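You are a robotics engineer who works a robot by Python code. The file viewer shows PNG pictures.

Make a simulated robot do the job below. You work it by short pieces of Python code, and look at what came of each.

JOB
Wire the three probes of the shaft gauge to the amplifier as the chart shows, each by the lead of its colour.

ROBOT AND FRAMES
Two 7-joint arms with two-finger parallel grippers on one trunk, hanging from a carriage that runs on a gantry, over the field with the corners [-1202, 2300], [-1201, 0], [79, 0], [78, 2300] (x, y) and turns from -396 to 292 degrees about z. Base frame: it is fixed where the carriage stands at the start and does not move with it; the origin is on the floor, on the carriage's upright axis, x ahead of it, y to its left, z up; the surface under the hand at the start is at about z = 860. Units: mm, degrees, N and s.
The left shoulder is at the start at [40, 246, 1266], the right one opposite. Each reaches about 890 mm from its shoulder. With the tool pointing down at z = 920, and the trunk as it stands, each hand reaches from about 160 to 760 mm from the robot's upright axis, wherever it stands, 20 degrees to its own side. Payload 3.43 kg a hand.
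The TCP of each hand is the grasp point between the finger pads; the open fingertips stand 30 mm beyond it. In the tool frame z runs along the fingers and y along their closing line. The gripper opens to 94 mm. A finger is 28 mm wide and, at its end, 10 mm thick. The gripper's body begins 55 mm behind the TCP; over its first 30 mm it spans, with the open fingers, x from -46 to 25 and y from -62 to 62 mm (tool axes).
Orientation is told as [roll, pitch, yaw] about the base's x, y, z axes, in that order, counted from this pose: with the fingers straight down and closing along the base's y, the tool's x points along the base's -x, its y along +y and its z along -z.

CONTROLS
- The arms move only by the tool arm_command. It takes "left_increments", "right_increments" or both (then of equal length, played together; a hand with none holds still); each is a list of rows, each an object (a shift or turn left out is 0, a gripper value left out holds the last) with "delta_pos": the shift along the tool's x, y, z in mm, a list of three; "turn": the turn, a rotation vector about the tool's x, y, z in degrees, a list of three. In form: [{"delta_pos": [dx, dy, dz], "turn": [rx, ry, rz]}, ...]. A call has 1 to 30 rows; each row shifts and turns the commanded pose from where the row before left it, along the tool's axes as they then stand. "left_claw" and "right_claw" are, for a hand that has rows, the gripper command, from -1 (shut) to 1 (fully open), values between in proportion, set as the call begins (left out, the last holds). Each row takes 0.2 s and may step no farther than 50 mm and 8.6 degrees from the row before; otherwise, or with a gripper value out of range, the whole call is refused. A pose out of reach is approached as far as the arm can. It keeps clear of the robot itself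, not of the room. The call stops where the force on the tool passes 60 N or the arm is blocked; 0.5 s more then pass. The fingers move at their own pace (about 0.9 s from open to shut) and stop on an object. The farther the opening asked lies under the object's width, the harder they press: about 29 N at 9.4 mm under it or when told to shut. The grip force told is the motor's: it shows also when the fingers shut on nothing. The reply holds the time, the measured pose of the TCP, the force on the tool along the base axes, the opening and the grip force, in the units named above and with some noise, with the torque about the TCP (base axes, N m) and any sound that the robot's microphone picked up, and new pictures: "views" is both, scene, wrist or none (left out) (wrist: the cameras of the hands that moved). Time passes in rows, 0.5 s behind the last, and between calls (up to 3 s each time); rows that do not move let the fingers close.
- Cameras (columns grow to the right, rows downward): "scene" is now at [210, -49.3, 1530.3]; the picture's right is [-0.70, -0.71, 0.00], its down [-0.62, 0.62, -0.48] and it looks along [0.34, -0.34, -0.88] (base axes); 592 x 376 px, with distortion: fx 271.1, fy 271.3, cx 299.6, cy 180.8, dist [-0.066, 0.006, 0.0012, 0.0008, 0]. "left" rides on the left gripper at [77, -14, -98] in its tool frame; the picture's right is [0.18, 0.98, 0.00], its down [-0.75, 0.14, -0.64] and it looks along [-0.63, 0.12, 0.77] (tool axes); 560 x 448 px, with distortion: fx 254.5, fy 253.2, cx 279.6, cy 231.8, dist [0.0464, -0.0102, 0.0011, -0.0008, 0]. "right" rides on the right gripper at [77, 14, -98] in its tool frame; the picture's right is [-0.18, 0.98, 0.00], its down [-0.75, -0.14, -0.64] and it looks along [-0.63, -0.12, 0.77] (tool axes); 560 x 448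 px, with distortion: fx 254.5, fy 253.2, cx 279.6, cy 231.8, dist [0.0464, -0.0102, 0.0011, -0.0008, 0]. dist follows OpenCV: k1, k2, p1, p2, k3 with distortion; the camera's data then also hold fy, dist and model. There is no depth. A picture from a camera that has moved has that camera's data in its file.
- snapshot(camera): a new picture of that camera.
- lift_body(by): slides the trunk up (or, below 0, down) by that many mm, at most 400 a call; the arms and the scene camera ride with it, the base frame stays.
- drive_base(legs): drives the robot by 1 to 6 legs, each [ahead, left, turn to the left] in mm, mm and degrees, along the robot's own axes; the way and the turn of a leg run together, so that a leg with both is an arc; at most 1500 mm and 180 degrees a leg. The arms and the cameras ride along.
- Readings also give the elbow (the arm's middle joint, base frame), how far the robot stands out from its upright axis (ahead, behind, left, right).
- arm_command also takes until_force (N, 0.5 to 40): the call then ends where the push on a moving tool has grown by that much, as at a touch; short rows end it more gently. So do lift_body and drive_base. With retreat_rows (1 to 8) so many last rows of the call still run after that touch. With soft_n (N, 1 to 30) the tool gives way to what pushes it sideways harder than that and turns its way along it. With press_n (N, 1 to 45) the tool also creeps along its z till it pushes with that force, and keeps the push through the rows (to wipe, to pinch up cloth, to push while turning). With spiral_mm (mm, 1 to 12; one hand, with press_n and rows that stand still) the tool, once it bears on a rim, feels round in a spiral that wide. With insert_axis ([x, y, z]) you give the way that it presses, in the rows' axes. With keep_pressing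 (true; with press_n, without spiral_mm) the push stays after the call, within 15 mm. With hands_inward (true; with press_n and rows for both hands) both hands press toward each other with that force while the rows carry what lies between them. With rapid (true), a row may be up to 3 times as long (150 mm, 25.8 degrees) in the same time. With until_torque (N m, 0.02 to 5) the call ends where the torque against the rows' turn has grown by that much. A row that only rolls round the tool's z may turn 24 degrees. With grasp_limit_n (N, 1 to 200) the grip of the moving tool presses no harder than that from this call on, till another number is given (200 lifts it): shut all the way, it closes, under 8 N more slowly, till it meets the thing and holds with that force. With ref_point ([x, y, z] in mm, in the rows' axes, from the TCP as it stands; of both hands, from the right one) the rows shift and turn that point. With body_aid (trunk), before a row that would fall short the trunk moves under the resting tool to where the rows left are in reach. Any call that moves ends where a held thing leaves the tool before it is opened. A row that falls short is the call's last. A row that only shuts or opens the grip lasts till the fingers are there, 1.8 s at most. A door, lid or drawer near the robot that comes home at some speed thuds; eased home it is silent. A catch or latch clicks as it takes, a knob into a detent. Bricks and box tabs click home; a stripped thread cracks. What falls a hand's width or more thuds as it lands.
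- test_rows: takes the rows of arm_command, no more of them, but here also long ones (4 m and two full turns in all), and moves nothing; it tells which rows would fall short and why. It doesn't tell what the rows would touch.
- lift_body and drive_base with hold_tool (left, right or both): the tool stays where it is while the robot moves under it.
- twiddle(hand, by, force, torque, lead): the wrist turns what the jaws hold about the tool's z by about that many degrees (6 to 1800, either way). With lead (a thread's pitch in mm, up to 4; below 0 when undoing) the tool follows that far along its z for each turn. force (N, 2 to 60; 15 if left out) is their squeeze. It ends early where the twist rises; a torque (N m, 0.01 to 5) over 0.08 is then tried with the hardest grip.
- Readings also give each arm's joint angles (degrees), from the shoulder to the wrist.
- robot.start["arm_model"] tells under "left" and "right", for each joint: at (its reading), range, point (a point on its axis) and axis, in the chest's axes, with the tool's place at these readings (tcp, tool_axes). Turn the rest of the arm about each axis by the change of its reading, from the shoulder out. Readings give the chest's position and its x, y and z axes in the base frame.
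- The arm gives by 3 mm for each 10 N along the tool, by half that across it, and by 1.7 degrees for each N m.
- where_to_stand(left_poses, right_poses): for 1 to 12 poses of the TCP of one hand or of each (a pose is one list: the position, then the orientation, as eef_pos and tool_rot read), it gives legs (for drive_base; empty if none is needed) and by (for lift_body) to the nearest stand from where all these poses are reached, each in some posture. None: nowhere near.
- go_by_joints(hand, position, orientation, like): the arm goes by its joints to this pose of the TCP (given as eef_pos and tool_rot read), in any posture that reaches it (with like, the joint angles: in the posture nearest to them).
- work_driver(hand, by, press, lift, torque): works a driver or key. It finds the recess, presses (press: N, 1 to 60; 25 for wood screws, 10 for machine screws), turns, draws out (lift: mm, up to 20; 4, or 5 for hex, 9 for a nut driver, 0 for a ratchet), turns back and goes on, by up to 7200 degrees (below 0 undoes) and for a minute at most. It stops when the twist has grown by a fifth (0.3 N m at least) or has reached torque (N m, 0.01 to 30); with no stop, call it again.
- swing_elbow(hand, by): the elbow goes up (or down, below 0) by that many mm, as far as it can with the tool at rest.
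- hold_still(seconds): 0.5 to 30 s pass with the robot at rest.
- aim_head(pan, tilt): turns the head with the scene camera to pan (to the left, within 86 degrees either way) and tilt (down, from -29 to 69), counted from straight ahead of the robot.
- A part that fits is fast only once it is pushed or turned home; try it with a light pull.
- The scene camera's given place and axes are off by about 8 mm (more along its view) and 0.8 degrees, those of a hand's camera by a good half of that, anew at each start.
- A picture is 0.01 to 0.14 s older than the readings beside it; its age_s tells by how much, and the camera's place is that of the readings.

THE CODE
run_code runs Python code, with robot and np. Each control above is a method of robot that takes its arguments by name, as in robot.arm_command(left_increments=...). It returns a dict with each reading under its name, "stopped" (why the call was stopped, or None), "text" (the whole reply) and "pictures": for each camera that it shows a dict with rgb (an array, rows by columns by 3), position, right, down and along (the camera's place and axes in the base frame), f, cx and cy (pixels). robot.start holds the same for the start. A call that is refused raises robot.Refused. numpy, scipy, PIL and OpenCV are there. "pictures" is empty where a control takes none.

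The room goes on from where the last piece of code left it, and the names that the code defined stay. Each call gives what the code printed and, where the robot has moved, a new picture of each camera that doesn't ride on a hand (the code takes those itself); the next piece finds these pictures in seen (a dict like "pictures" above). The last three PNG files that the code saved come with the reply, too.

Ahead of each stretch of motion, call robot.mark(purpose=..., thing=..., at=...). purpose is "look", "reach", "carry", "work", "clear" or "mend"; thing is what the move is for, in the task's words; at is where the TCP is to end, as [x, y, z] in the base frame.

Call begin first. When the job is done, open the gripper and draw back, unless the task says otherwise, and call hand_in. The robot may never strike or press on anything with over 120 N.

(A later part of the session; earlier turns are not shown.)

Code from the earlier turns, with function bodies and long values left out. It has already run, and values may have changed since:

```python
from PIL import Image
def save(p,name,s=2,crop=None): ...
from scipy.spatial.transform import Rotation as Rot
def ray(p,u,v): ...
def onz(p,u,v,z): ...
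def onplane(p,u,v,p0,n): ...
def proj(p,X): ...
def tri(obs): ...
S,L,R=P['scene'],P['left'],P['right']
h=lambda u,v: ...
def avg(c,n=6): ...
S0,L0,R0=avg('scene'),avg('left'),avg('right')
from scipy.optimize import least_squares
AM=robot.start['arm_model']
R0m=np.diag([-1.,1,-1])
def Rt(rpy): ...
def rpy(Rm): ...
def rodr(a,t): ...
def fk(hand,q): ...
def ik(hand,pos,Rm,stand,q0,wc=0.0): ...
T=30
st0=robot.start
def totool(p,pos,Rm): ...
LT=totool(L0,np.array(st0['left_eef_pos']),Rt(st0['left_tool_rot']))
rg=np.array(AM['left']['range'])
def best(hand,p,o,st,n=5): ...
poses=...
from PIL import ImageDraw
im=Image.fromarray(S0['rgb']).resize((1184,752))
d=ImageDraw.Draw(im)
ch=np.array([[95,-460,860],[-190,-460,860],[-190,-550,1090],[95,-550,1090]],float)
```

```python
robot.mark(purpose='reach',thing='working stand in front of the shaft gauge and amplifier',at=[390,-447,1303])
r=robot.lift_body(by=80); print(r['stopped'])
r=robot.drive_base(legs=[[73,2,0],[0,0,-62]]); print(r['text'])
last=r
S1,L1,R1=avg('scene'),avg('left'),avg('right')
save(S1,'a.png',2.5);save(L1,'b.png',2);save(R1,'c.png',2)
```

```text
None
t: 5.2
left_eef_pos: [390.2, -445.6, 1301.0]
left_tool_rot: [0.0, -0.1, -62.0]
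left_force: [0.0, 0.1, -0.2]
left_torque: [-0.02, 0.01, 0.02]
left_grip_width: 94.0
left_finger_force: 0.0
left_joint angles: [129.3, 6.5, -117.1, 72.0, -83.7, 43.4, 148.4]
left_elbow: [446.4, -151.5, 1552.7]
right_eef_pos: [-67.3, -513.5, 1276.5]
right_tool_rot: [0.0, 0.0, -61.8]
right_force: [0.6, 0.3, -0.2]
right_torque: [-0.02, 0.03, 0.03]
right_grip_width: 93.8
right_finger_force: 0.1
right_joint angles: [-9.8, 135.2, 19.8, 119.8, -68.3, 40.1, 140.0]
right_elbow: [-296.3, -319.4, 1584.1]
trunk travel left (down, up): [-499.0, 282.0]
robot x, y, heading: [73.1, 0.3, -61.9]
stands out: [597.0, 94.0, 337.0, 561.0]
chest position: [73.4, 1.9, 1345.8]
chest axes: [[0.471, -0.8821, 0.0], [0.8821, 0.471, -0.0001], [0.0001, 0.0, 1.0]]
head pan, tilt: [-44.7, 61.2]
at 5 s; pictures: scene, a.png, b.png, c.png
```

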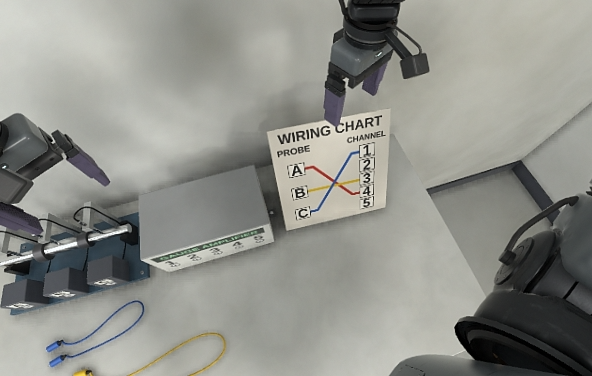

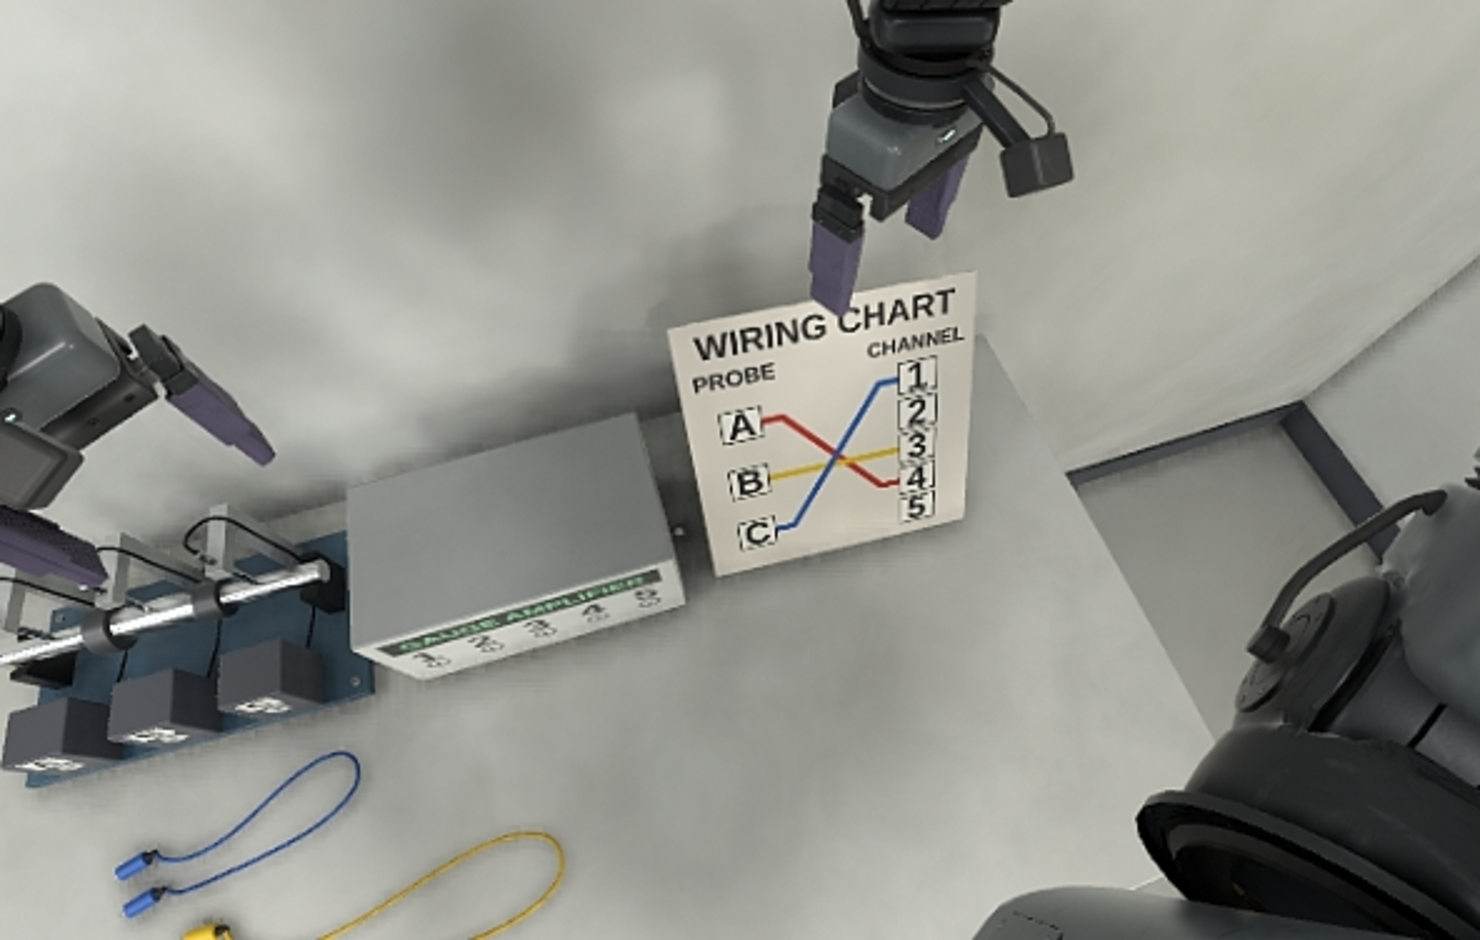

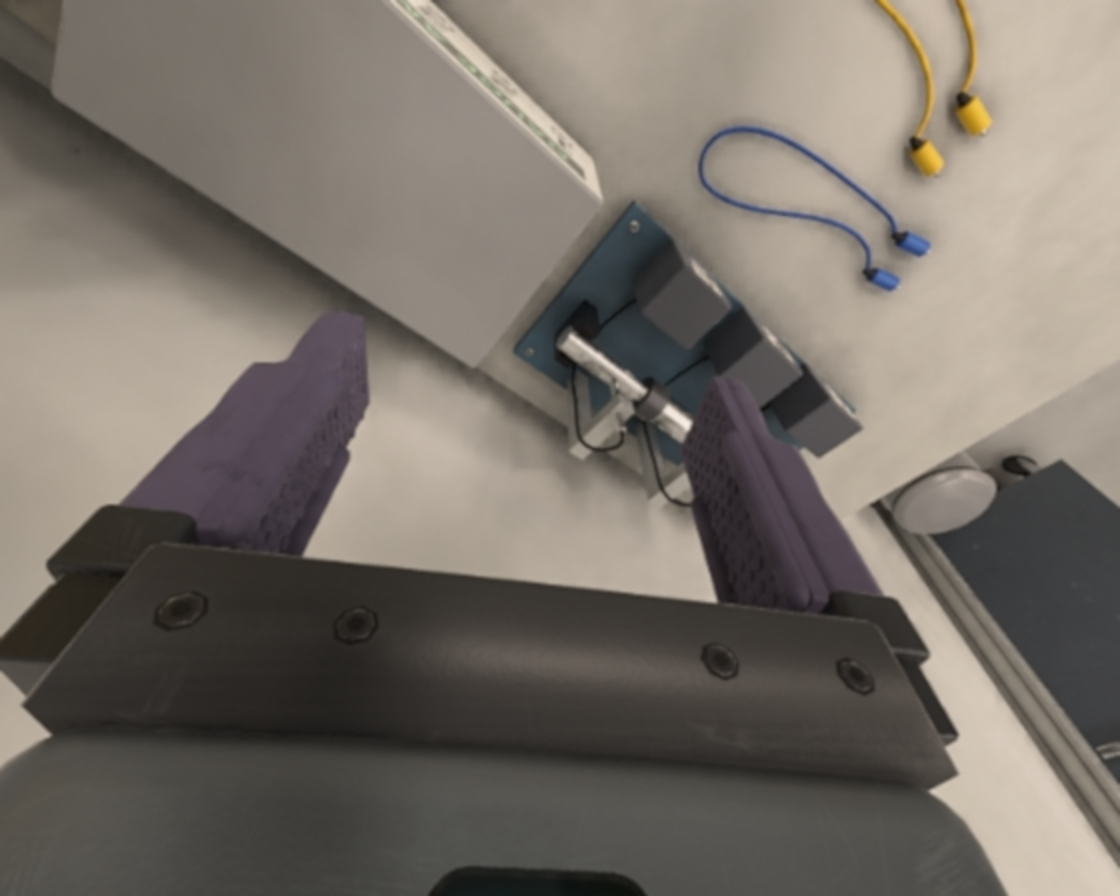

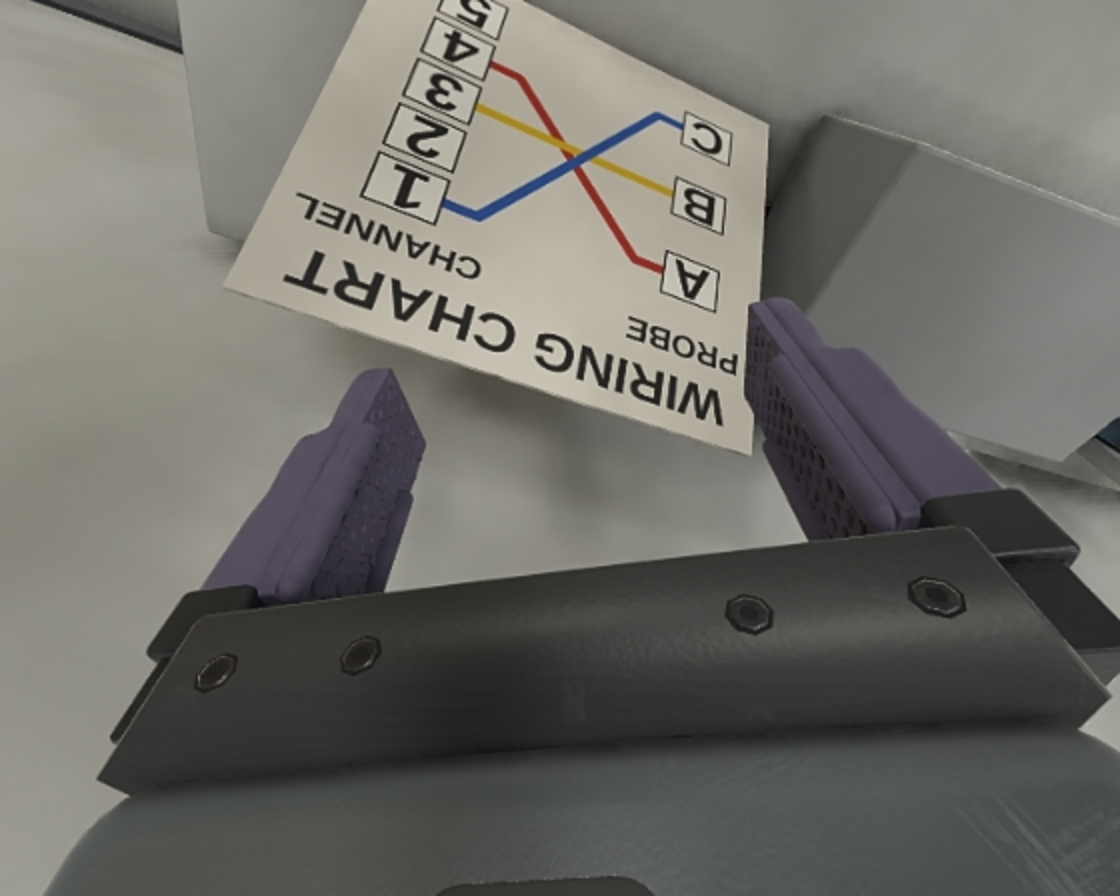

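```python
from scipy.interpolate import PchipInterpolator, CubicSpline
from scipy.spatial.transform import Slerp
V={'S0':S0,'L0':L0,'R0':R0,'S1':S1,'L1':L1,'R1':R1}
RD={'L0':st0,'L1':last}
robot.mark(purpose='look',thing='leads and sockets',at=[390,-446,1301])
last=robot.aim_head(pan=48,tilt=62)
V['S2']=avg('scene');save(V['S2'],'a.png',2.5)
def cur(): return np.array(last['left_eef_pos'],float),Rt(last['left_tool_rot'])
def rows_from(poses,p,Rm):
    rows=[]
    for q,Q in poses:
        rows.append({'delta_pos':[float(a) for a in Rm.T@(q-p)],'turn':[float(a) for a in Rot.from_matrix(Rm.T@Q).as_rotvec(degrees=True)]})
        p,Rm=q,Q
    return rows
def path(wps,vmax=35,wmax=7,start=None,nmin=2):
    p0,Q0=start or cur()
    ps=[p0]+[np.array(w[0],float) for w in wps]
    Qs=[Q0]+[(np.array(w[1]) if np.ndim(w[1])==2 else Rt(w[1])) for w in wps]
    s=[0]
    for i in range(len(wps)):
        s.append(s[-1]+max(np.linalg.norm(ps[i+1]-ps[i])/vmax,np.degrees(Rot.from_matrix(Qs[i].T@Qs[i+1]).magnitude())/wmax,1e-3))
    fp=PchipInterpolator(s,np.array(ps));fr=Slerp(s,Rot.from_matrix(np.array(Qs)))
    n=max(nmin,int(np.ceil(s[-1]+1.5)))
    while True:
        w=np.minimum(1,np.minimum(np.arange(n)+1,n-np.arange(n))/2.5);u=np.minimum(np.cumsum(w)/w.sum()*s[-1],s[-1])
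        rows=rows_from([(fp(a),fr(a).as_matrix()) for a in u],p0,Q0)
        if max(np.linalg.norm(r['delta_pos']) for r in rows)<49 and max(np.linalg.norm(r['turn']) for r in rows)<8.5: return rows
        n+=1
print(tri([(L0,*h(117,297)),(L1,*h(914,244))]),tri([(L0,*h(76,302)),(L1,*h(884,280))]),tri([(L0,*h(150,238)),(L1,*h(927,160))]),tri([(L0,*h(202,247)),(L1,*h(974,118))]))
rows=path([([560,-310,1120],[0,-25,-40]),([700,-300,980],[0,-25,20])])
print(len(rows));print(robot.test_rows(left_increments=rows))
```

```text
(array([ 715.7, -293.5,  869.6]), [2.5, 2.5]) (array([ 727.4, -329.6,  869. ]), [2.9, 2.9]) (array([ 656.6, -250.9,  867.7]), [3.2, 3.2]) (array([ 656.2, -212. ,  868. ]), [2.7, 2.7])
19
{'stopped': None, 'text': 'left hand would fall short: row 7, 8, 9, 10, 11, 12, 13, 14, 15, 16, 17, 18, 19 (row 7: joint 5, 7 at its end (1 is at the shoulder); short by 30.0 mm and 4.0 degrees; another posture of the arm reaches the last pose; with body_aid the robot looks for a place from which the rows are in reach)', 'left hand would fall short': 'row 7, 8, 9, 10, 11, 12, 13, 14, 15, 16, 17, 18, 19 (row 7: joint 5, 7 at its end (1 is at the shoulder); short by 30.0 mm and 4.0 degrees; another posture of the arm reaches the last pose; with body_aid the robot looks for a place from which the rows are in reach)', 'pictures': {}}
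at 7 s; pictures: scene, a.png
```

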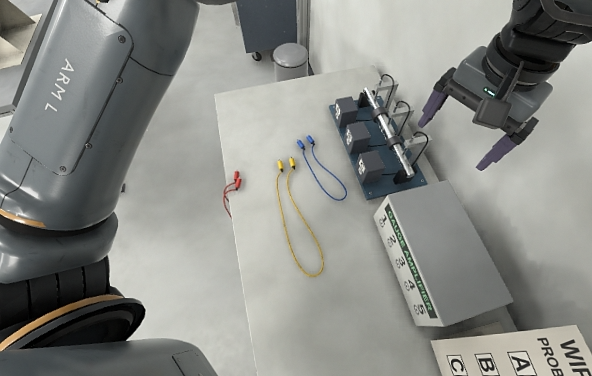

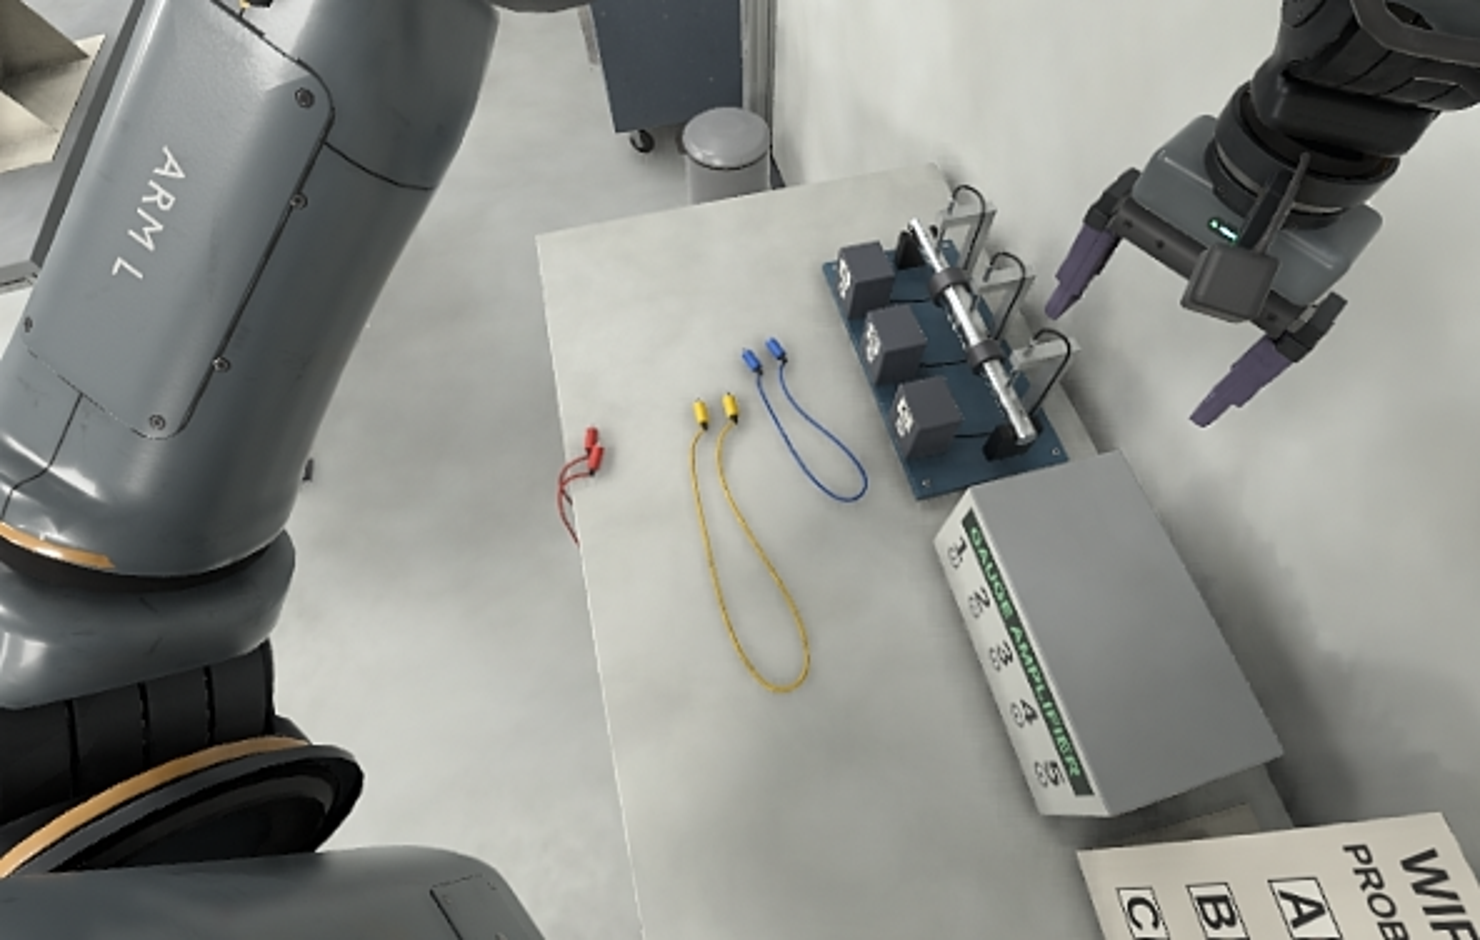

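```python
stand=np.array([73.3,1.5,1346,-61.9])
def ikz(pos,Rm,ez,q0,hand='left'):
    Rz=Rot.from_euler('z',stand[3],degrees=True).as_matrix()
    p=Rz.T@(np.array(pos)-stand[:3]);Rd=Rz.T@Rm
    def f(q):
        a,b,pts=fk(hand,q)
        return np.r_[a-p,300*Rot.from_matrix(Rd.T@b).as_rotvec(),0.2*(q[2]-ez)]
    s=least_squares(f,np.clip(q0,rg[:,0]+.01,rg[:,1]-.01),bounds=(rg[:,0],rg[:,1]),max_nfev=60)
    return s.x,np.linalg.norm(s.fun),fk(hand,s.x)[2]@Rz.T+stand[:3]
T=25
poses={'mid':([500,-270,1080],[0,-T,-70]),'blue':([715,-300,895],[0,-T,20]),'yel':([650,-230,895],[0,-T,0]),'red':([620,-65,895],[0,-T,-25]),'A':([790,-385,930],[0,-T,-90]),'C':([570,-385,930],[0,-T,-90]),'1':([400,-390,930],[0,-T,-90]),'4':([230,-390,930],[0,-T,-90])}
for n,(p,o) in poses.items():
    print(n)
    for j3 in (-80,-60,-40,-20,0,20):
        got=[]
        for j5 in (-60,0,60):
            q,e,pts=ikz(p,Rt(o),j3,np.array([30,25,j3,85,j5,-70,70-j5+o[2]*.7]))
            if e<0.5 and not any(np.abs(q-g).max()<3 for g in got):
                got.append(q);print('   ',q.round(),pts[3].round())
```

```text
mid
    [ 78.  62. -80. 130. -80. -26. 147.] [ 647.   52. 1314.]
    [   8.   22.  -18.  132.   47. -115.  -26.] [ 450.   71. 1036.]
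    [   4.    0.    0.  133.   10. -113.  -16.] [ 336.   37. 1010.]
    [   8.  -23.   20.  133.  -31. -114.   -5.] [ 236.  -42. 1038.]
blue
    [ 39.  27. -20.  57. -78. -81. 160.] [ 540.  -39. 1128.]
    [ 26.  20. -20.  71.  38. -92.  55.] [ 483.  -15. 1070.]
    [ 32.  14. -20.  61.  70. -87.  22.] [ 467.  -59. 1079.]
    [ 36.   2.   0.  55.  82. -67.  -2.] [ 427. -110. 1091.]
    [ 40.  -7.  20.  56.  81. -49. -13.] [ 397. -143. 1106.]
yel
    [  7.  26. -20.  97.  53. -92.  29.] [ 461.   88. 1041.]
    [  2.  22.   0. 100. -24. -91.  87.] [ 441.  101. 1033.]
red
    [ 35.  87. -80. 123. -36. -47. 145.] [ 622.  212. 1309.]
    [ 16.  87. -60. 123. -36. -47. 144.] [ 619.  216. 1305.]
    [ -3.  86. -40. 123. -37. -47. 143.] [ 616.  222. 1299.]
    [-22.  83. -20. 123. -39. -48. 141.] [ 609.  233. 1287.]
    [-35.  72.   0. 123. -45. -51. 133.] [ 578.  264. 1242.]
    [-31.  37.  20. 121. -61. -62. 107.] [ 447.  280. 1106.]
A
    [ 70.  37. -80.  30. -55.   9.  53.] [ 596.  -76. 1252.]
    [ 66.  34. -60.  22. -60.  -3.  39.] [ 587.  -85. 1242.]
    [ 63.  32. -40.  19. -62. -17.  27.] [ 583.  -85. 1233.]
    [ 58.  31. -20.  22. -61. -32.  17.] [ 580.  -77. 1216.]
    [ 53.  28.  -0.  27. -58. -47.   7.] [ 570.  -70. 1190.]
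    [ 47.  21.  20.  35. -49. -63.  -9.] [ 545.  -74. 1156.]
C
    [ 62.  50. -80.  89. -51. -19.  89.] [ 621.    2. 1236.]
    [ 49.  47. -60.  87. -59. -26.  82.] [ 605.   13. 1193.]
    [ 38.  41. -40.  86. -66. -34.  74.] [ 578.   16. 1148.]
    [ 29.  31. -20.  84. -74. -46.  64.] [ 535.    9. 1102.]
    [ 25.  17.  -0.  82. -80. -61.  52.] [ 475.  -15. 1065.]
    [ 24.   1.  20.  82. -80. -78.  33.] [ 402.  -52. 1047.]
    [  30.  -18.   20.   83.   76.  -81. -120.] [ 313. -128. 1079.]
1
    [ 58.  37. -80. 102. -59. -38. 109.] [ 585.  -52. 1200.]
    [ 44.  34. -60. 101. -67. -45. 101.] [ 558.  -31. 1144.]
    [ 31.  26. -40.  99. -75. -55.  91.] [ 510.  -16. 1089.]
    [ 20.  13. -20.  98. -82. -67.  78.] [ 435.  -12. 1044.]
    [  7. -12. -18. 102.  58. -85. -70.] [ 272.  -14. 1022.]
    [  9.  -6.  -0. 101. -67. -84.  39.] [ 317.   -8. 1018.]
    [  8.  -7.  -0. 102. -61. -85.  33.] [ 309.   -4. 1017.]
4
    [ 54.  15. -80. 100. -74. -53. 130.] [ 488. -134. 1153.]
    [ 37.  11. -60.  99. -81. -66. 117.] [ 445.  -92. 1087.]
    [ 21.   3. -40.  99. -80. -80.  95.] [ 373.  -45. 1037.]
    [  8.   3. -40. 106. -23. -85.  36.] [ 340.   19. 1013.]
at 7 s; pictures: none, as the robot has not moved
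```

```python
def ikj(pos,Rm,j,val,q0,st,hand='left'):
    Rz=Rot.from_euler('z',st[3],degrees=True).as_matrix()
    p=Rz.T@(np.array(pos)-st[:3]);Rd=Rz.T@Rm
    def f(q):
        a,b,pts=fk(hand,q)
        return np.r_[a-p,300*Rot.from_matrix(Rd.T@b).as_rotvec(),0.5*(q[j]-val)]
    s=least_squares(f,np.clip(q0,rg[:,0]+.01,rg[:,1]-.01),bounds=(rg[:,0],rg[:,1]),max_nfev=40)
    return s.x,np.linalg.norm(s.fun),fk(hand,s.x)[2]@Rz.T+st[:3]
for z in (1346,1410):
  st=stand.copy();st[2]=z
  for T_ in (20,25):
    for n in ('blue','yel'):
        p,o=poses[n];o=[0,-T_,o[2]];print(z,T_,n)
        for j5 in (-80,-60,-30,0):
            q,e,pts=ikj(p,Rt(o),4,j5,np.array([30,25,-20,85,j5,-80,70-j5+o[2]*.7]),st)
            print('   ',q.round(),round(e,1),pts[3].round())
for wps in ([([540,-300,1050],[0,-25,-80]),([640,-300,960],[0,-25,-40]),([715,-300,930],[0,-25,20])],
            [([540,-300,1050],[0,0,-60]),([640,-300,960],[0,0,-10]),([715,-300,930],[0,-25,20])],
            [([540,-300,1050],[0,-20,-80]),([640,-300,960],[0,-20,-40]),([715,-300,900],[0,-20,20])]):
    rows=path(wps,40,8);print(len(rows),robot.test_rows(left_increments=rows)['text'])
```

```text
1346 20 blue
    [ 40.  27. -16.  55. -80. -78. 159.] 0.0 [ 541.  -41. 1130.]
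    [ 31.  21.  -1.  64. -60. -91. 133.] 0.0 [ 505.  -27. 1090.]
    [ 25.  19.  -1.  72. -30. -93. 105.] 0.0 [ 485.  -11. 1070.]
    [ 23.  19.  -6.  74.  -0. -93.  81.] 0.0 [ 477.   -6. 1063.]
1346 20 yel
    [ 13.  11.  18.  91. -80. -97. 122.] 0.0 [ 421.   27. 1029.]
    [  8.  13.  14.  95. -60. -95. 106.] 0.0 [ 418.   52. 1025.]
    [  4.  15.   8.  99. -30. -94.  84.] 0.0 [ 416.   77. 1023.]
    [  3.  18.   1. 100.  -0. -93.  62.] 0.0 [ 422.   90. 1025.]
1346 25 blue
    [ 41.  29. -25.  56. -80. -77. 165.] 0.0 [ 548.  -42. 1138.]
    [ 31.  24.  -8.  65. -60. -90. 138.] 0.0 [ 514.  -23. 1095.]
    [ 25.  22.  -8.  72. -30. -93. 110.] 0.0 [ 496.   -4. 1074.]
    [ 24.  22. -13.  74.   0. -93.  86.] 0.0 [ 488.    2. 1068.]
1346 25 yel
    [ 11.  18.   8.  92. -80. -93. 132.] 0.0 [ 451.   53. 1038.]
    [  7.  20.   6.  96. -60. -92. 115.] 0.0 [ 445.   75. 1034.]
    [  3.  21.   1. 100. -30. -91.  92.] 0.0 [ 441.   98. 1032.]
    [  2.  23.  -6. 101.  -0. -91.  69.] 0.0 [ 444.  108. 1034.]
1410 20 blue
    [ 54.  33. -64.  46. -68. -44. 172.] 6.1 [ 569.  -61. 1243.]
    [ 39.  29. -29.  50. -60. -68. 148.] 0.0 [ 541.  -34. 1190.]
    [ 27.  22. -10.  60. -30. -81. 112.] 0.0 [ 497.  -12. 1142.]
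    [ 24.  18.  -9.  63.  -0. -83.  83.] 0.0 [ 473.  -13. 1127.]
1410 20 yel
    [ 23.  41. -31.  82. -72. -62. 155.] 4.1 [ 556.   69. 1176.]
    [ 10.  28.  -6.  85. -60. -78. 126.] 0.0 [ 487.   82. 1120.]
    [  4.  21.  -0.  89. -30. -83.  93.] 0.0 [ 442.   93. 1097.]
    [  2.  18.  -2.  91.  -0. -84.  65.] 0.0 [ 421.   93. 1089.]
1410 25 blue
    [ 52.  32. -62.  47. -67. -51. 172.] 6.5 [ 564.  -62. 1236.]
    [ 41.  30. -37.  51. -60. -67. 154.] 0.0 [ 546.  -38. 1197.]
    [ 28.  24. -18.  61. -30. -81. 117.] 0.0 [ 507.   -9. 1148.]
    [ 24.  21. -16.  64.  -0. -83.  89.] 0.0 [ 483.   -7. 1131.]
1410 25 yel
    [ 30.  46. -47.  84. -69. -61. 164.] 5.8 [ 577.   62. 1201.]
    [ 14.  36. -20.  86. -60. -74. 139.] 0.0 [ 522.   88. 1145.]
    [  4.  28.  -9.  90. -30. -81. 102.] 0.0 [ 471.  107. 1112.]
    [  2.  24. -10.  92.  -0. -82.  74.] 0.0 [ 445.  109. 1099.]
23 left hand would fall short: row 20, 21, 22 (row 20: joint 5, 7 at its end (1 is at the shoulder); short by 3.0 mm and 4.0 degrees; another posture of the arm reaches the last pose; with body_aid the robot looks for a place from which the rows are in reach)
21 left hand would fall short: row 17, 18, 19, 20, 21 (row 17: joint 5, 7 at its end (1 is at the shoulder); short by 14.0 mm and 7.0 degrees; another posture of the arm reaches the last pose; with body_aid the robot looks for a place from which the rows are in reach)
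23 left hand would fall short: row 22 (row 22: joint 5, 7 at its end (1 is at the shoulder); short by 2.0 mm and 3.0 degrees; another posture of the arm reaches the last pose; with body_aid the robot looks for a place from which the rows are in reach)
at 7 s; pictures: scene
```

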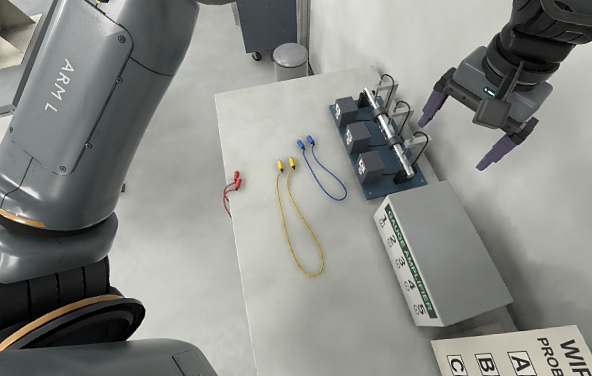

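```python
T=22
print(tri([(L0,*h(132,317)),(L1,*h(929,249))]),tri([(L0,*h(100,272)),(L1,*h(893,236))]))
def testposes(ps):
    rows=rows_from([(np.array(p,float),Rt(o)) for p,o in ps],*cur());return len(rows),robot.test_rows(left_increments=rows)['text']
for zz in (900,940,970):
  ps=[([520,-280,1070],[0,-T,-80]),([640,-300,zz+10],[0,-T,-40])]+[([640+60*a,-300,zz+10-10*a],[0,-T,-40+60*a]) for a in np.linspace(0,1,16)[1:]]+[([710,-297,895],[0,-T,20]),([710,-297,930],[0,-T,20]),([570,-350,930],[0,-T,-90]),([570,-390,930],[0,-T,-90]),([570,-350,970],[0,-T,-90]),([720,-330,940],[0,-T,20])]
  print(zz,testposes(ps))
st=stand.copy();st[2]=1400
for hd in (-62,-70,-78):
    st[3]=hd
    for n in ('A','red','4'):
        p,o=poses[n];print(hd,n,best('left',p,[0,-T,o[2]],st)[:3])
```

```text
(array([ 732.5, -287. ,  869.6]), [3.1, 3.1]) (array([ 695.7, -301.6,  866.2]), [3.2, 3.2])
900 (23, 'left hand would fall short: row 14, 15, 16, 17, 18, 19, 20, 23 (row 14: joint 5, 7 at its end (1 is at the shoulder); short by 2.0 mm and 3.0 degrees; another posture of the arm reaches the last pose; with body_aid the robot looks for a place from which the rows are in reach)')
940 (23, 'left hand would fall short: row 11, 12, 13, 14, 15, 16, 17, 18, 19, 20, 23 (row 11: joint 5, 7 at its end (1 is at the shoulder); short by 3.0 mm and 4.0 degrees; another posture of the arm reaches the last pose; with body_aid the robot looks for a place from which the rows are in reach)')
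970 (23, 'left hand would fall short: row 10, 11, 12, 13, 14, 15, 16, 17, 18, 19, 20, 23 (row 10: joint 5, 7 at its end (1 is at the shoulder); short by 2.0 mm and 5.0 degrees; another posture of the arm reaches the last pose; with body_aid the robot looks for a place from which the rows are in reach)')
-62 A (np.float64(25.64801821863455), array([ 48. ,  17.4,  25. ,  27.7, -25.2, -63.5, -34.1]), np.float64(0.04603286395339775))
-62 red (np.float64(30.462760838017488), array([-28.4,  21.9,  22.2, 113.5, -45.3, -64.7,  76.7]), np.float64(0.01578252776965951))
-62 4 (np.float64(29.178641698395676), array([ 14.2,   6.2, -43.6,  96.3, -41.9, -78. ,  59.5]), np.float64(0.02433485593315272))
-70 A (np.float64(35.05923238917176), array([ 64.9,  47.5, -89.1,  37.1, -46.2,  14.2,  63.4]), np.float64(0.030846431574730854))
-70 red (np.float64(27.53384068888532), array([-35.4,  13.2,  33.8, 116.4, -43.9, -62.6,  71.2]), np.float64(0.01776993833534766))
-70 4 (np.float64(33.40013721520282), array([  8.7,  10.4, -37.4, 102.5, -39.5, -79.7,  59.3]), np.float64(0.023107803673951183))
-78 A (np.float64(39.451096002085734), array([ 54.8,  63. , -78.6,  50.4, -44.5,  10.3,  66. ]), np.float64(0.013227834783935829))
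-78 red (np.float64(25.384959114159262), array([-40.6,   5.3,  43.8, 118.1, -44.2, -59. ,  68.7]), np.float64(0.023372069502846312))
-78 4 (np.float64(34.35536221299474), array([  2.8,  14.3, -31. , 108.4, -37.9, -80.6,  60.3]), np.float64(0.022676777870537613))
at 7 s; pictures: scene
```

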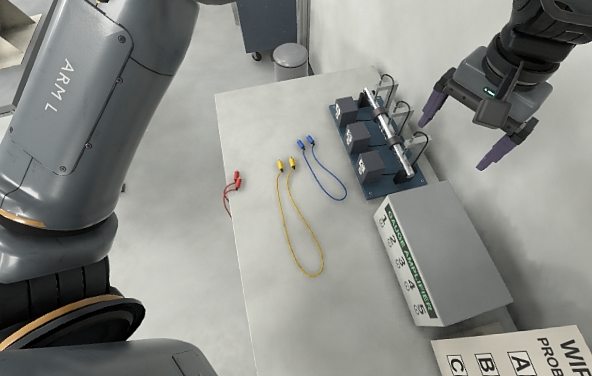

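```python
st=stand.copy();st[2]=1401
mid=([530,-280,1030],[0,-T,-65])
for j5 in (-60,-40,-20,0):
    q,e,pts=ikj(mid[0],Rt(mid[1]),4,j5,np.array([20,15,0,100,j5,-85,10-j5]),st);print(q.round(),round(e,1),pts[3].round())
    if j5==-40: like=q;ee=e
assert ee<1
robot.mark(purpose='reach',thing='blue lead, first plug',at=[710,-296,895])
last=robot.lift_body(by=55)
last=robot.go_by_joints(hand='left',position=mid[0],orientation=mid[1],like=[float(a) for a in like]);print(last['text'])
def look(n,s=2,scene=False):
    V['L'+n]=avg('left',4);RD['L'+n]=last;save(V['L'+n],'l.png',s)
    if scene: V['S'+n]=avg('scene',4);save(V['S'+n],'s.png',2.5)
look('3',2.5,True)
```

```text
[   9.  -21.   31.  117.  -60. -101.   21.] 0.0 [ 251.  -33. 1086.]
[  3. -15.  22. 119. -40. -98.  11.] 0.0 [ 264.    3. 1073.]
[  0. -10.  14. 120. -20. -97.   0.] 0.0 [ 280.   31. 1066.]
[ -1.  -4.   7. 120.   0. -97. -11.] 0.0 [ 302.   52. 1062.]
Traceback (most recent call last):
  File "code12", line 10, in <module>
    last=robot.go_by_joints(hand='left',position=mid[0],orientation=mid[1],like=[float(a) for a in like]);print(last['text'])
Refused: it found no way there; nothing moved
at 9 s; pictures: scene
```

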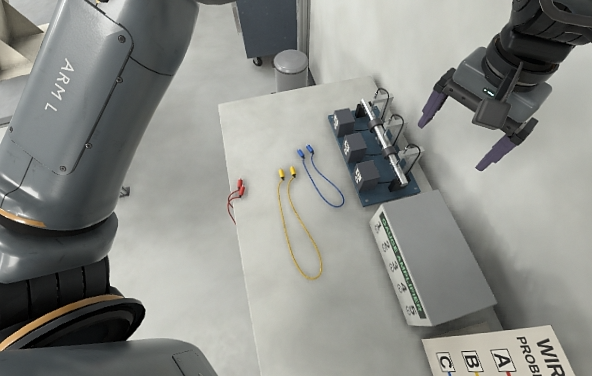

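```python
print(last['text']);stand[2]=last['chest position'][2]
def look(n,s=2,scene=False):
    V['L'+n]=avg('left',4);RD['L'+n]=last;save(V['L'+n],'l.png',s)
    if scene: V['S'+n]=avg('scene',4);save(V['S'+n],'s.png',2.5)
V['L2']=avg('left',4);RD['L2']=last
for zz in (900,940,970):
  ps=[([530,-280,1030],[0,-T,-75]),([640,-300,zz+10],[0,-T,-40])]+[([640+60*a,-300,zz+10-10*a],[0,-T,-40+61*a]) for a in np.linspace(0,1,10)[1:]]+[([710,-297,895],[0,-T,21]),([710,-297,930],[0,-T,20]),([570,-350,930],[0,-T,-90]),([570,-390,930],[0,-T,-90]),([570,-350,970],[0,-T,-90]),([720,-330,940],[0,-T,20])]
  print(zz,testposes(ps))
for m_ in (([600,-290,1000],[0,-T,-45]),([690,-305,955],[0,-T,21])):
  for j5 in (-70,-60,-40,-20,0):
    q,e,pts=ikj(m_[0],Rt(m_[1]),4,j5,np.array([20,15,0,100,j5,-85,40-j5]),stand);print(q.round(),round(e,1),pts[3].round())
```

```text
t: 8.5
left_eef_pos: [391.0, -443.8, 1356.8]
left_tool_rot: [0.0, -0.1, -62.0]
left_force: [-0.5, -0.1, 0.3]
left_torque: [-0.01, -0.03, 0.01]
left_grip_width: 94.0
left_finger_force: 0.0
left_joint angles: [129.3, 6.6, -117.1, 72.3, -83.5, 43.4, 148.6]
left_elbow: [448.6, -150.4, 1604.3]
right_eef_pos: [-65.2, -513.0, 1331.2]
right_tool_rot: [0.0, 0.0, -61.8]
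right_force: [0.8, -0.2, 0.9]
right_torque: [-0.03, 0.01, 0.0]
right_grip_width: 93.8
right_finger_force: 0.1
right_joint angles: [-9.8, 135.2, 19.8, 119.9, -68.3, 40.1, 140.1]
right_elbow: [-296.8, -323.3, 1641.1]
trunk travel left (down, up): [-554.0, 227.0]
robot x, y, heading: [73.1, 0.3, -61.9]
stands out: [597.0, 94.0, 338.0, 561.0]
chest position: [72.9, 3.0, 1400.6]
chest axes: [[0.4716, -0.8818, -0.0001], [0.8818, 0.4716, 0.0], [0.0, -0.0001, 1.0]]
head pan, tilt: [47.9, 62.0]
900 (17, 'every row is in reach')
940 (17, 'every row is in reach')
970 (17, 'left hand would fall short: row 9, 10, 11 (row 9: joint 5, 7 at its end (1 is at the shoulder); short by 5.0 mm and 7.0 degrees; another posture of the arm reaches the last pose; with body_aid the robot looks for a place from which the rows are in reach)')
[ 12.  -2.  24. 103. -70. -94.  62.] 0.0 [ 358.   -4. 1075.]
[ 10.  -1.  21. 104. -60. -93.  55.] 0.0 [ 357.    8. 1072.]
[  7.   1.  16. 107. -40. -92.  40.] 0.0 [ 354.   27. 1068.]
[  5.   3.  11. 108. -20. -91.  26.] 0.0 [ 356.   42. 1066.]
[  4.   5.   6. 109.  -0. -91.  11.] 0.0 [ 361.   50. 1066.]
[ 31.  19.  -1.  65. -70. -95. 145.] 0.0 [ 495.  -38. 1142.]
[ 29.  18.  -1.  69. -60. -96. 135.] 0.0 [ 488.  -29. 1133.]
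[ 25.  18.  -2.  74. -40. -96. 118.] 0.0 [ 479.  -14. 1122.]
[ 23.  19.  -6.  77. -20. -96. 102.] 0.0 [ 475.   -4. 1116.]
[ 22.  19. -11.  78.   0. -96.  86.] 0.0 [ 475.    0. 1115.]
at 9 s; pictures: scene
```

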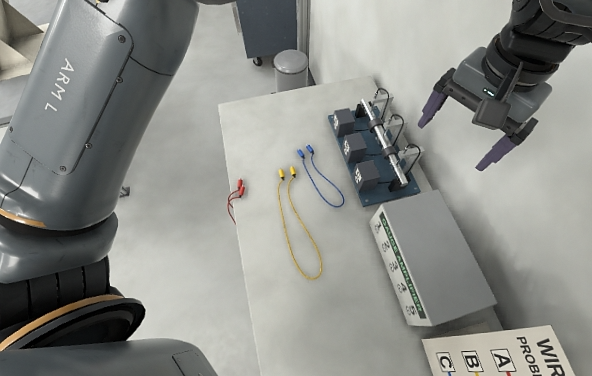

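```python
def camat(pos,o):
    Q=Rt(o);p=dict(LT);p['position']=Q@LT['position']+pos
    for k in ['right','down','along']: p[k]=Q@LT[k]
    return p
socks=np.array([[795,-428,905],[680,-428,905],[570,-428,905],[402,-435,905],[288,-435,905],[231,-435,905],[715,-293,869]])
mid=([530,-300,1050],[0,-T,-80])
print(proj(camat(*mid),socks))
def go(wps,claw=None,vmax=35,wmax=7,show=True,**kw):
    global last
    rows=path(wps,vmax,wmax)
    assert len(rows)<=30,len(rows)
    t=robot.test_rows(left_increments=rows)['text']
    assert t.startswith('every'),t
    if claw is not None: kw['left_claw']=float(claw)
    last=robot.arm_command(left_increments=rows,**kw)
    if show: rep()
def rep():
    print('stopped',last['stopped'],{k[5:]:last[k] for k in last if k.startswith('left_')},{k:last[k] for k in last if not k.startswith(('left_','right_','chest','head','trunk','stands','robot','text','pictures','stopped'))})
def W(w): return w/47-1
robot.mark(purpose='reach',thing='blue lead, first plug',at=[710,-296,895])
go([mid],vmax=40)
look('3',2.5,True)
```

```text
[[429.1 220.3]
 [360.1 200.5]
 [282.9 178.1]
 [131.1 137.5]
 [ -9.5  95.9]
 [-94.2  71.4]
 [473.3 105.3]]
stopped None {'eef_pos': [530.0, -298.7, 1050.2], 'tool_rot': [-0.3, -21.7, -79.9], 'force': [0.0, 0.4, 0.2], 'torque': [-0.01, 0.01, 0.02], 'grip_width': 94.0, 'finger_force': 0.0, 'joint angles': [100.7, 55.5, -123.7, 116.1, -47.4, -18.4, 125.9], 'elbow': [643.6, 20.5, 1425.2]} {'t': 11.2, "left joints allow a turn about the tool's z of": [300.0, -50.0]}
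at 11 s; pictures: scene, l.png, s.png
```

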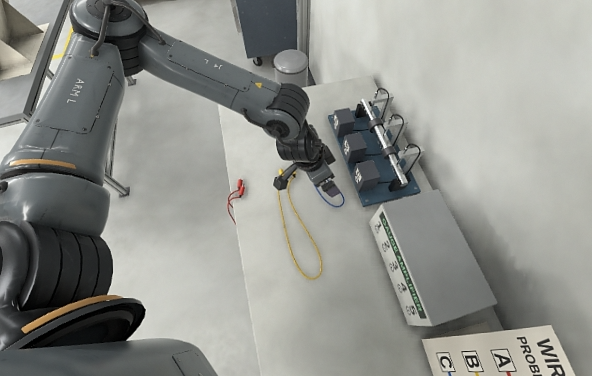

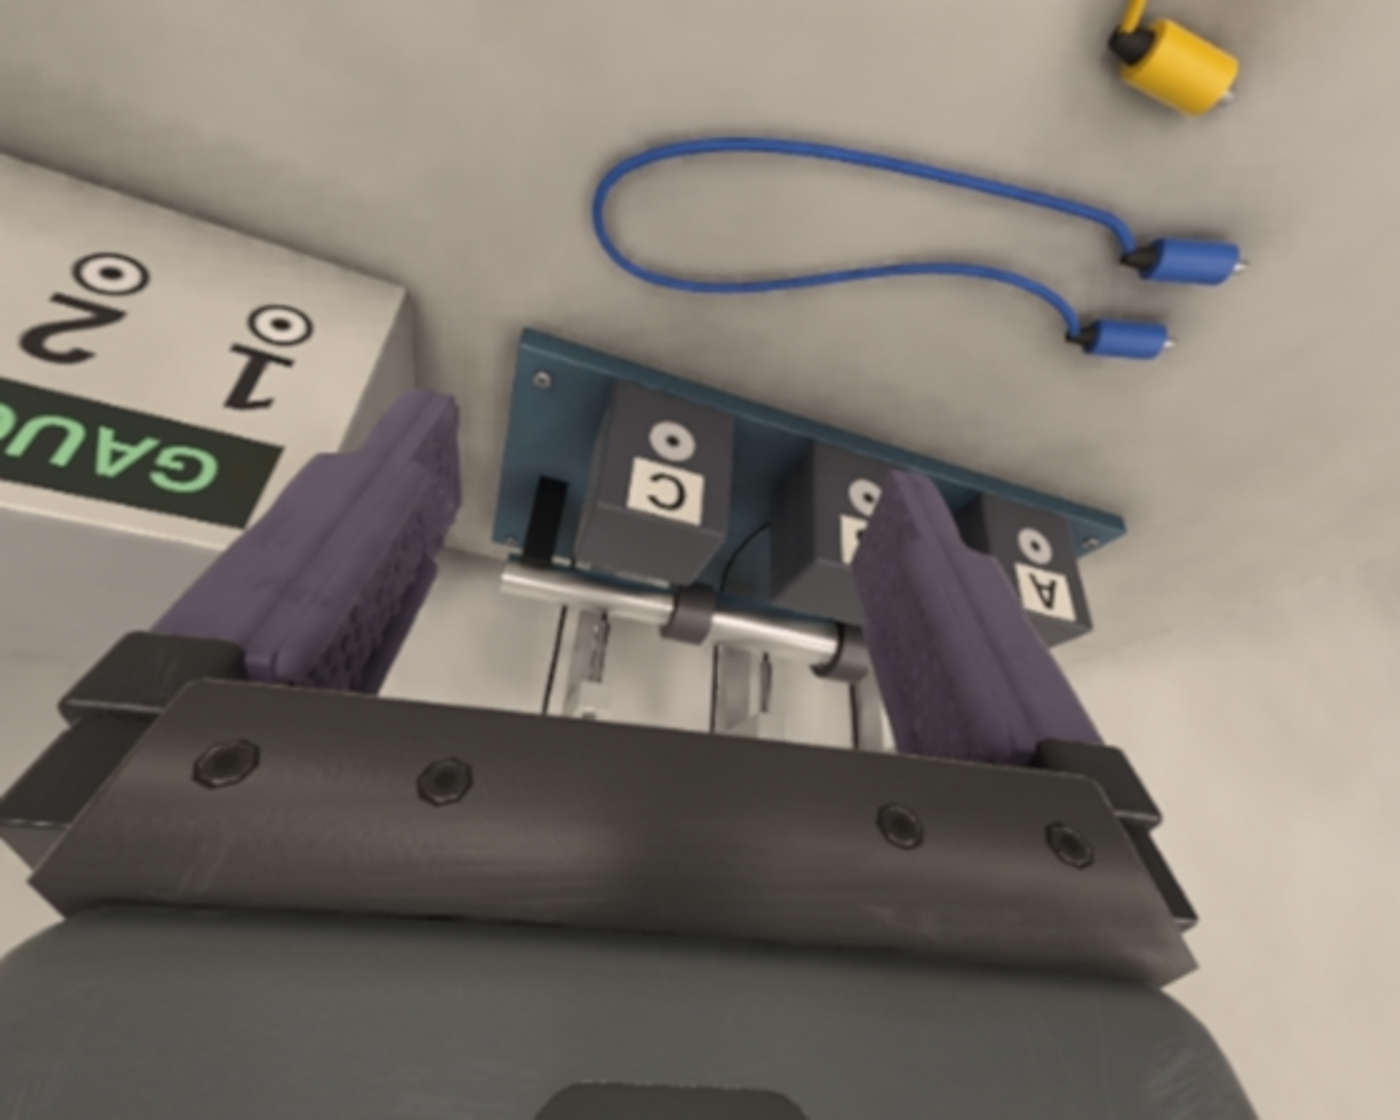

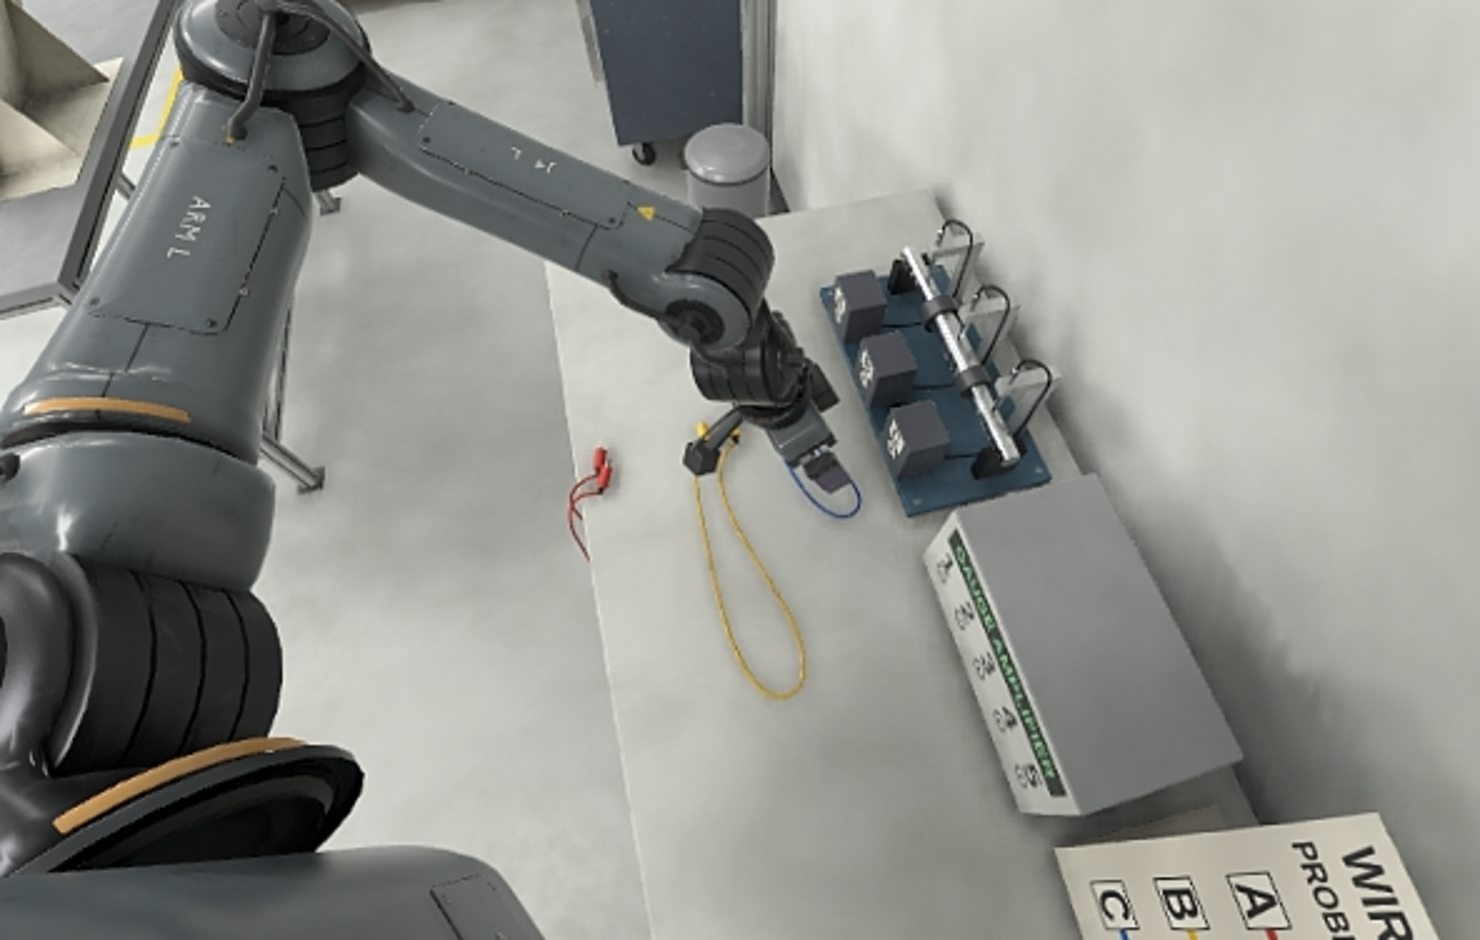

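```python
go([([630,-303,955],[0,-T,-45])])
look('4',2.5); save(V['L4'],'a.png',2.5)
go([([692,-302,930],[0,-T,21])],claw=W(32))
look('5',2.5,True)
```

```text
stopped None {'eef_pos': [628.8, -302.8, 955.3], 'tool_rot': [0.3, -22.5, -45.0], 'force': [-0.6, -0.1, 0.2], 'torque': [0.01, -0.01, -0.01], 'grip_width': 94.0, 'finger_force': 0.0, 'joint angles': [84.8, 50.9, -119.4, 95.2, -45.0, -25.5, 146.9], 'elbow': [636.8, -8.8, 1363.6]} {'t': 13.0, "left joints allow a turn about the tool's z of": [330.0, -30.0]}
stopped None {'eef_pos': [692.8, -302.4, 929.1], 'tool_rot': [0.0, -21.7, 21.0], 'force': [0.3, -0.2, 0.1], 'torque': [0.02, -0.02, 0.0], 'grip_width': 32.1, 'finger_force': 0.0, 'joint angles': [44.0, 29.9, -35.0, 54.7, -80.9, -67.6, 172.7], 'elbow': [553.9, -45.5, 1203.7]} {'t': 15.7, "left joints allow a turn about the tool's z of": [360.0, -210.0]}
at 16 s; pictures: scene, a.png, l.png, s.png
```

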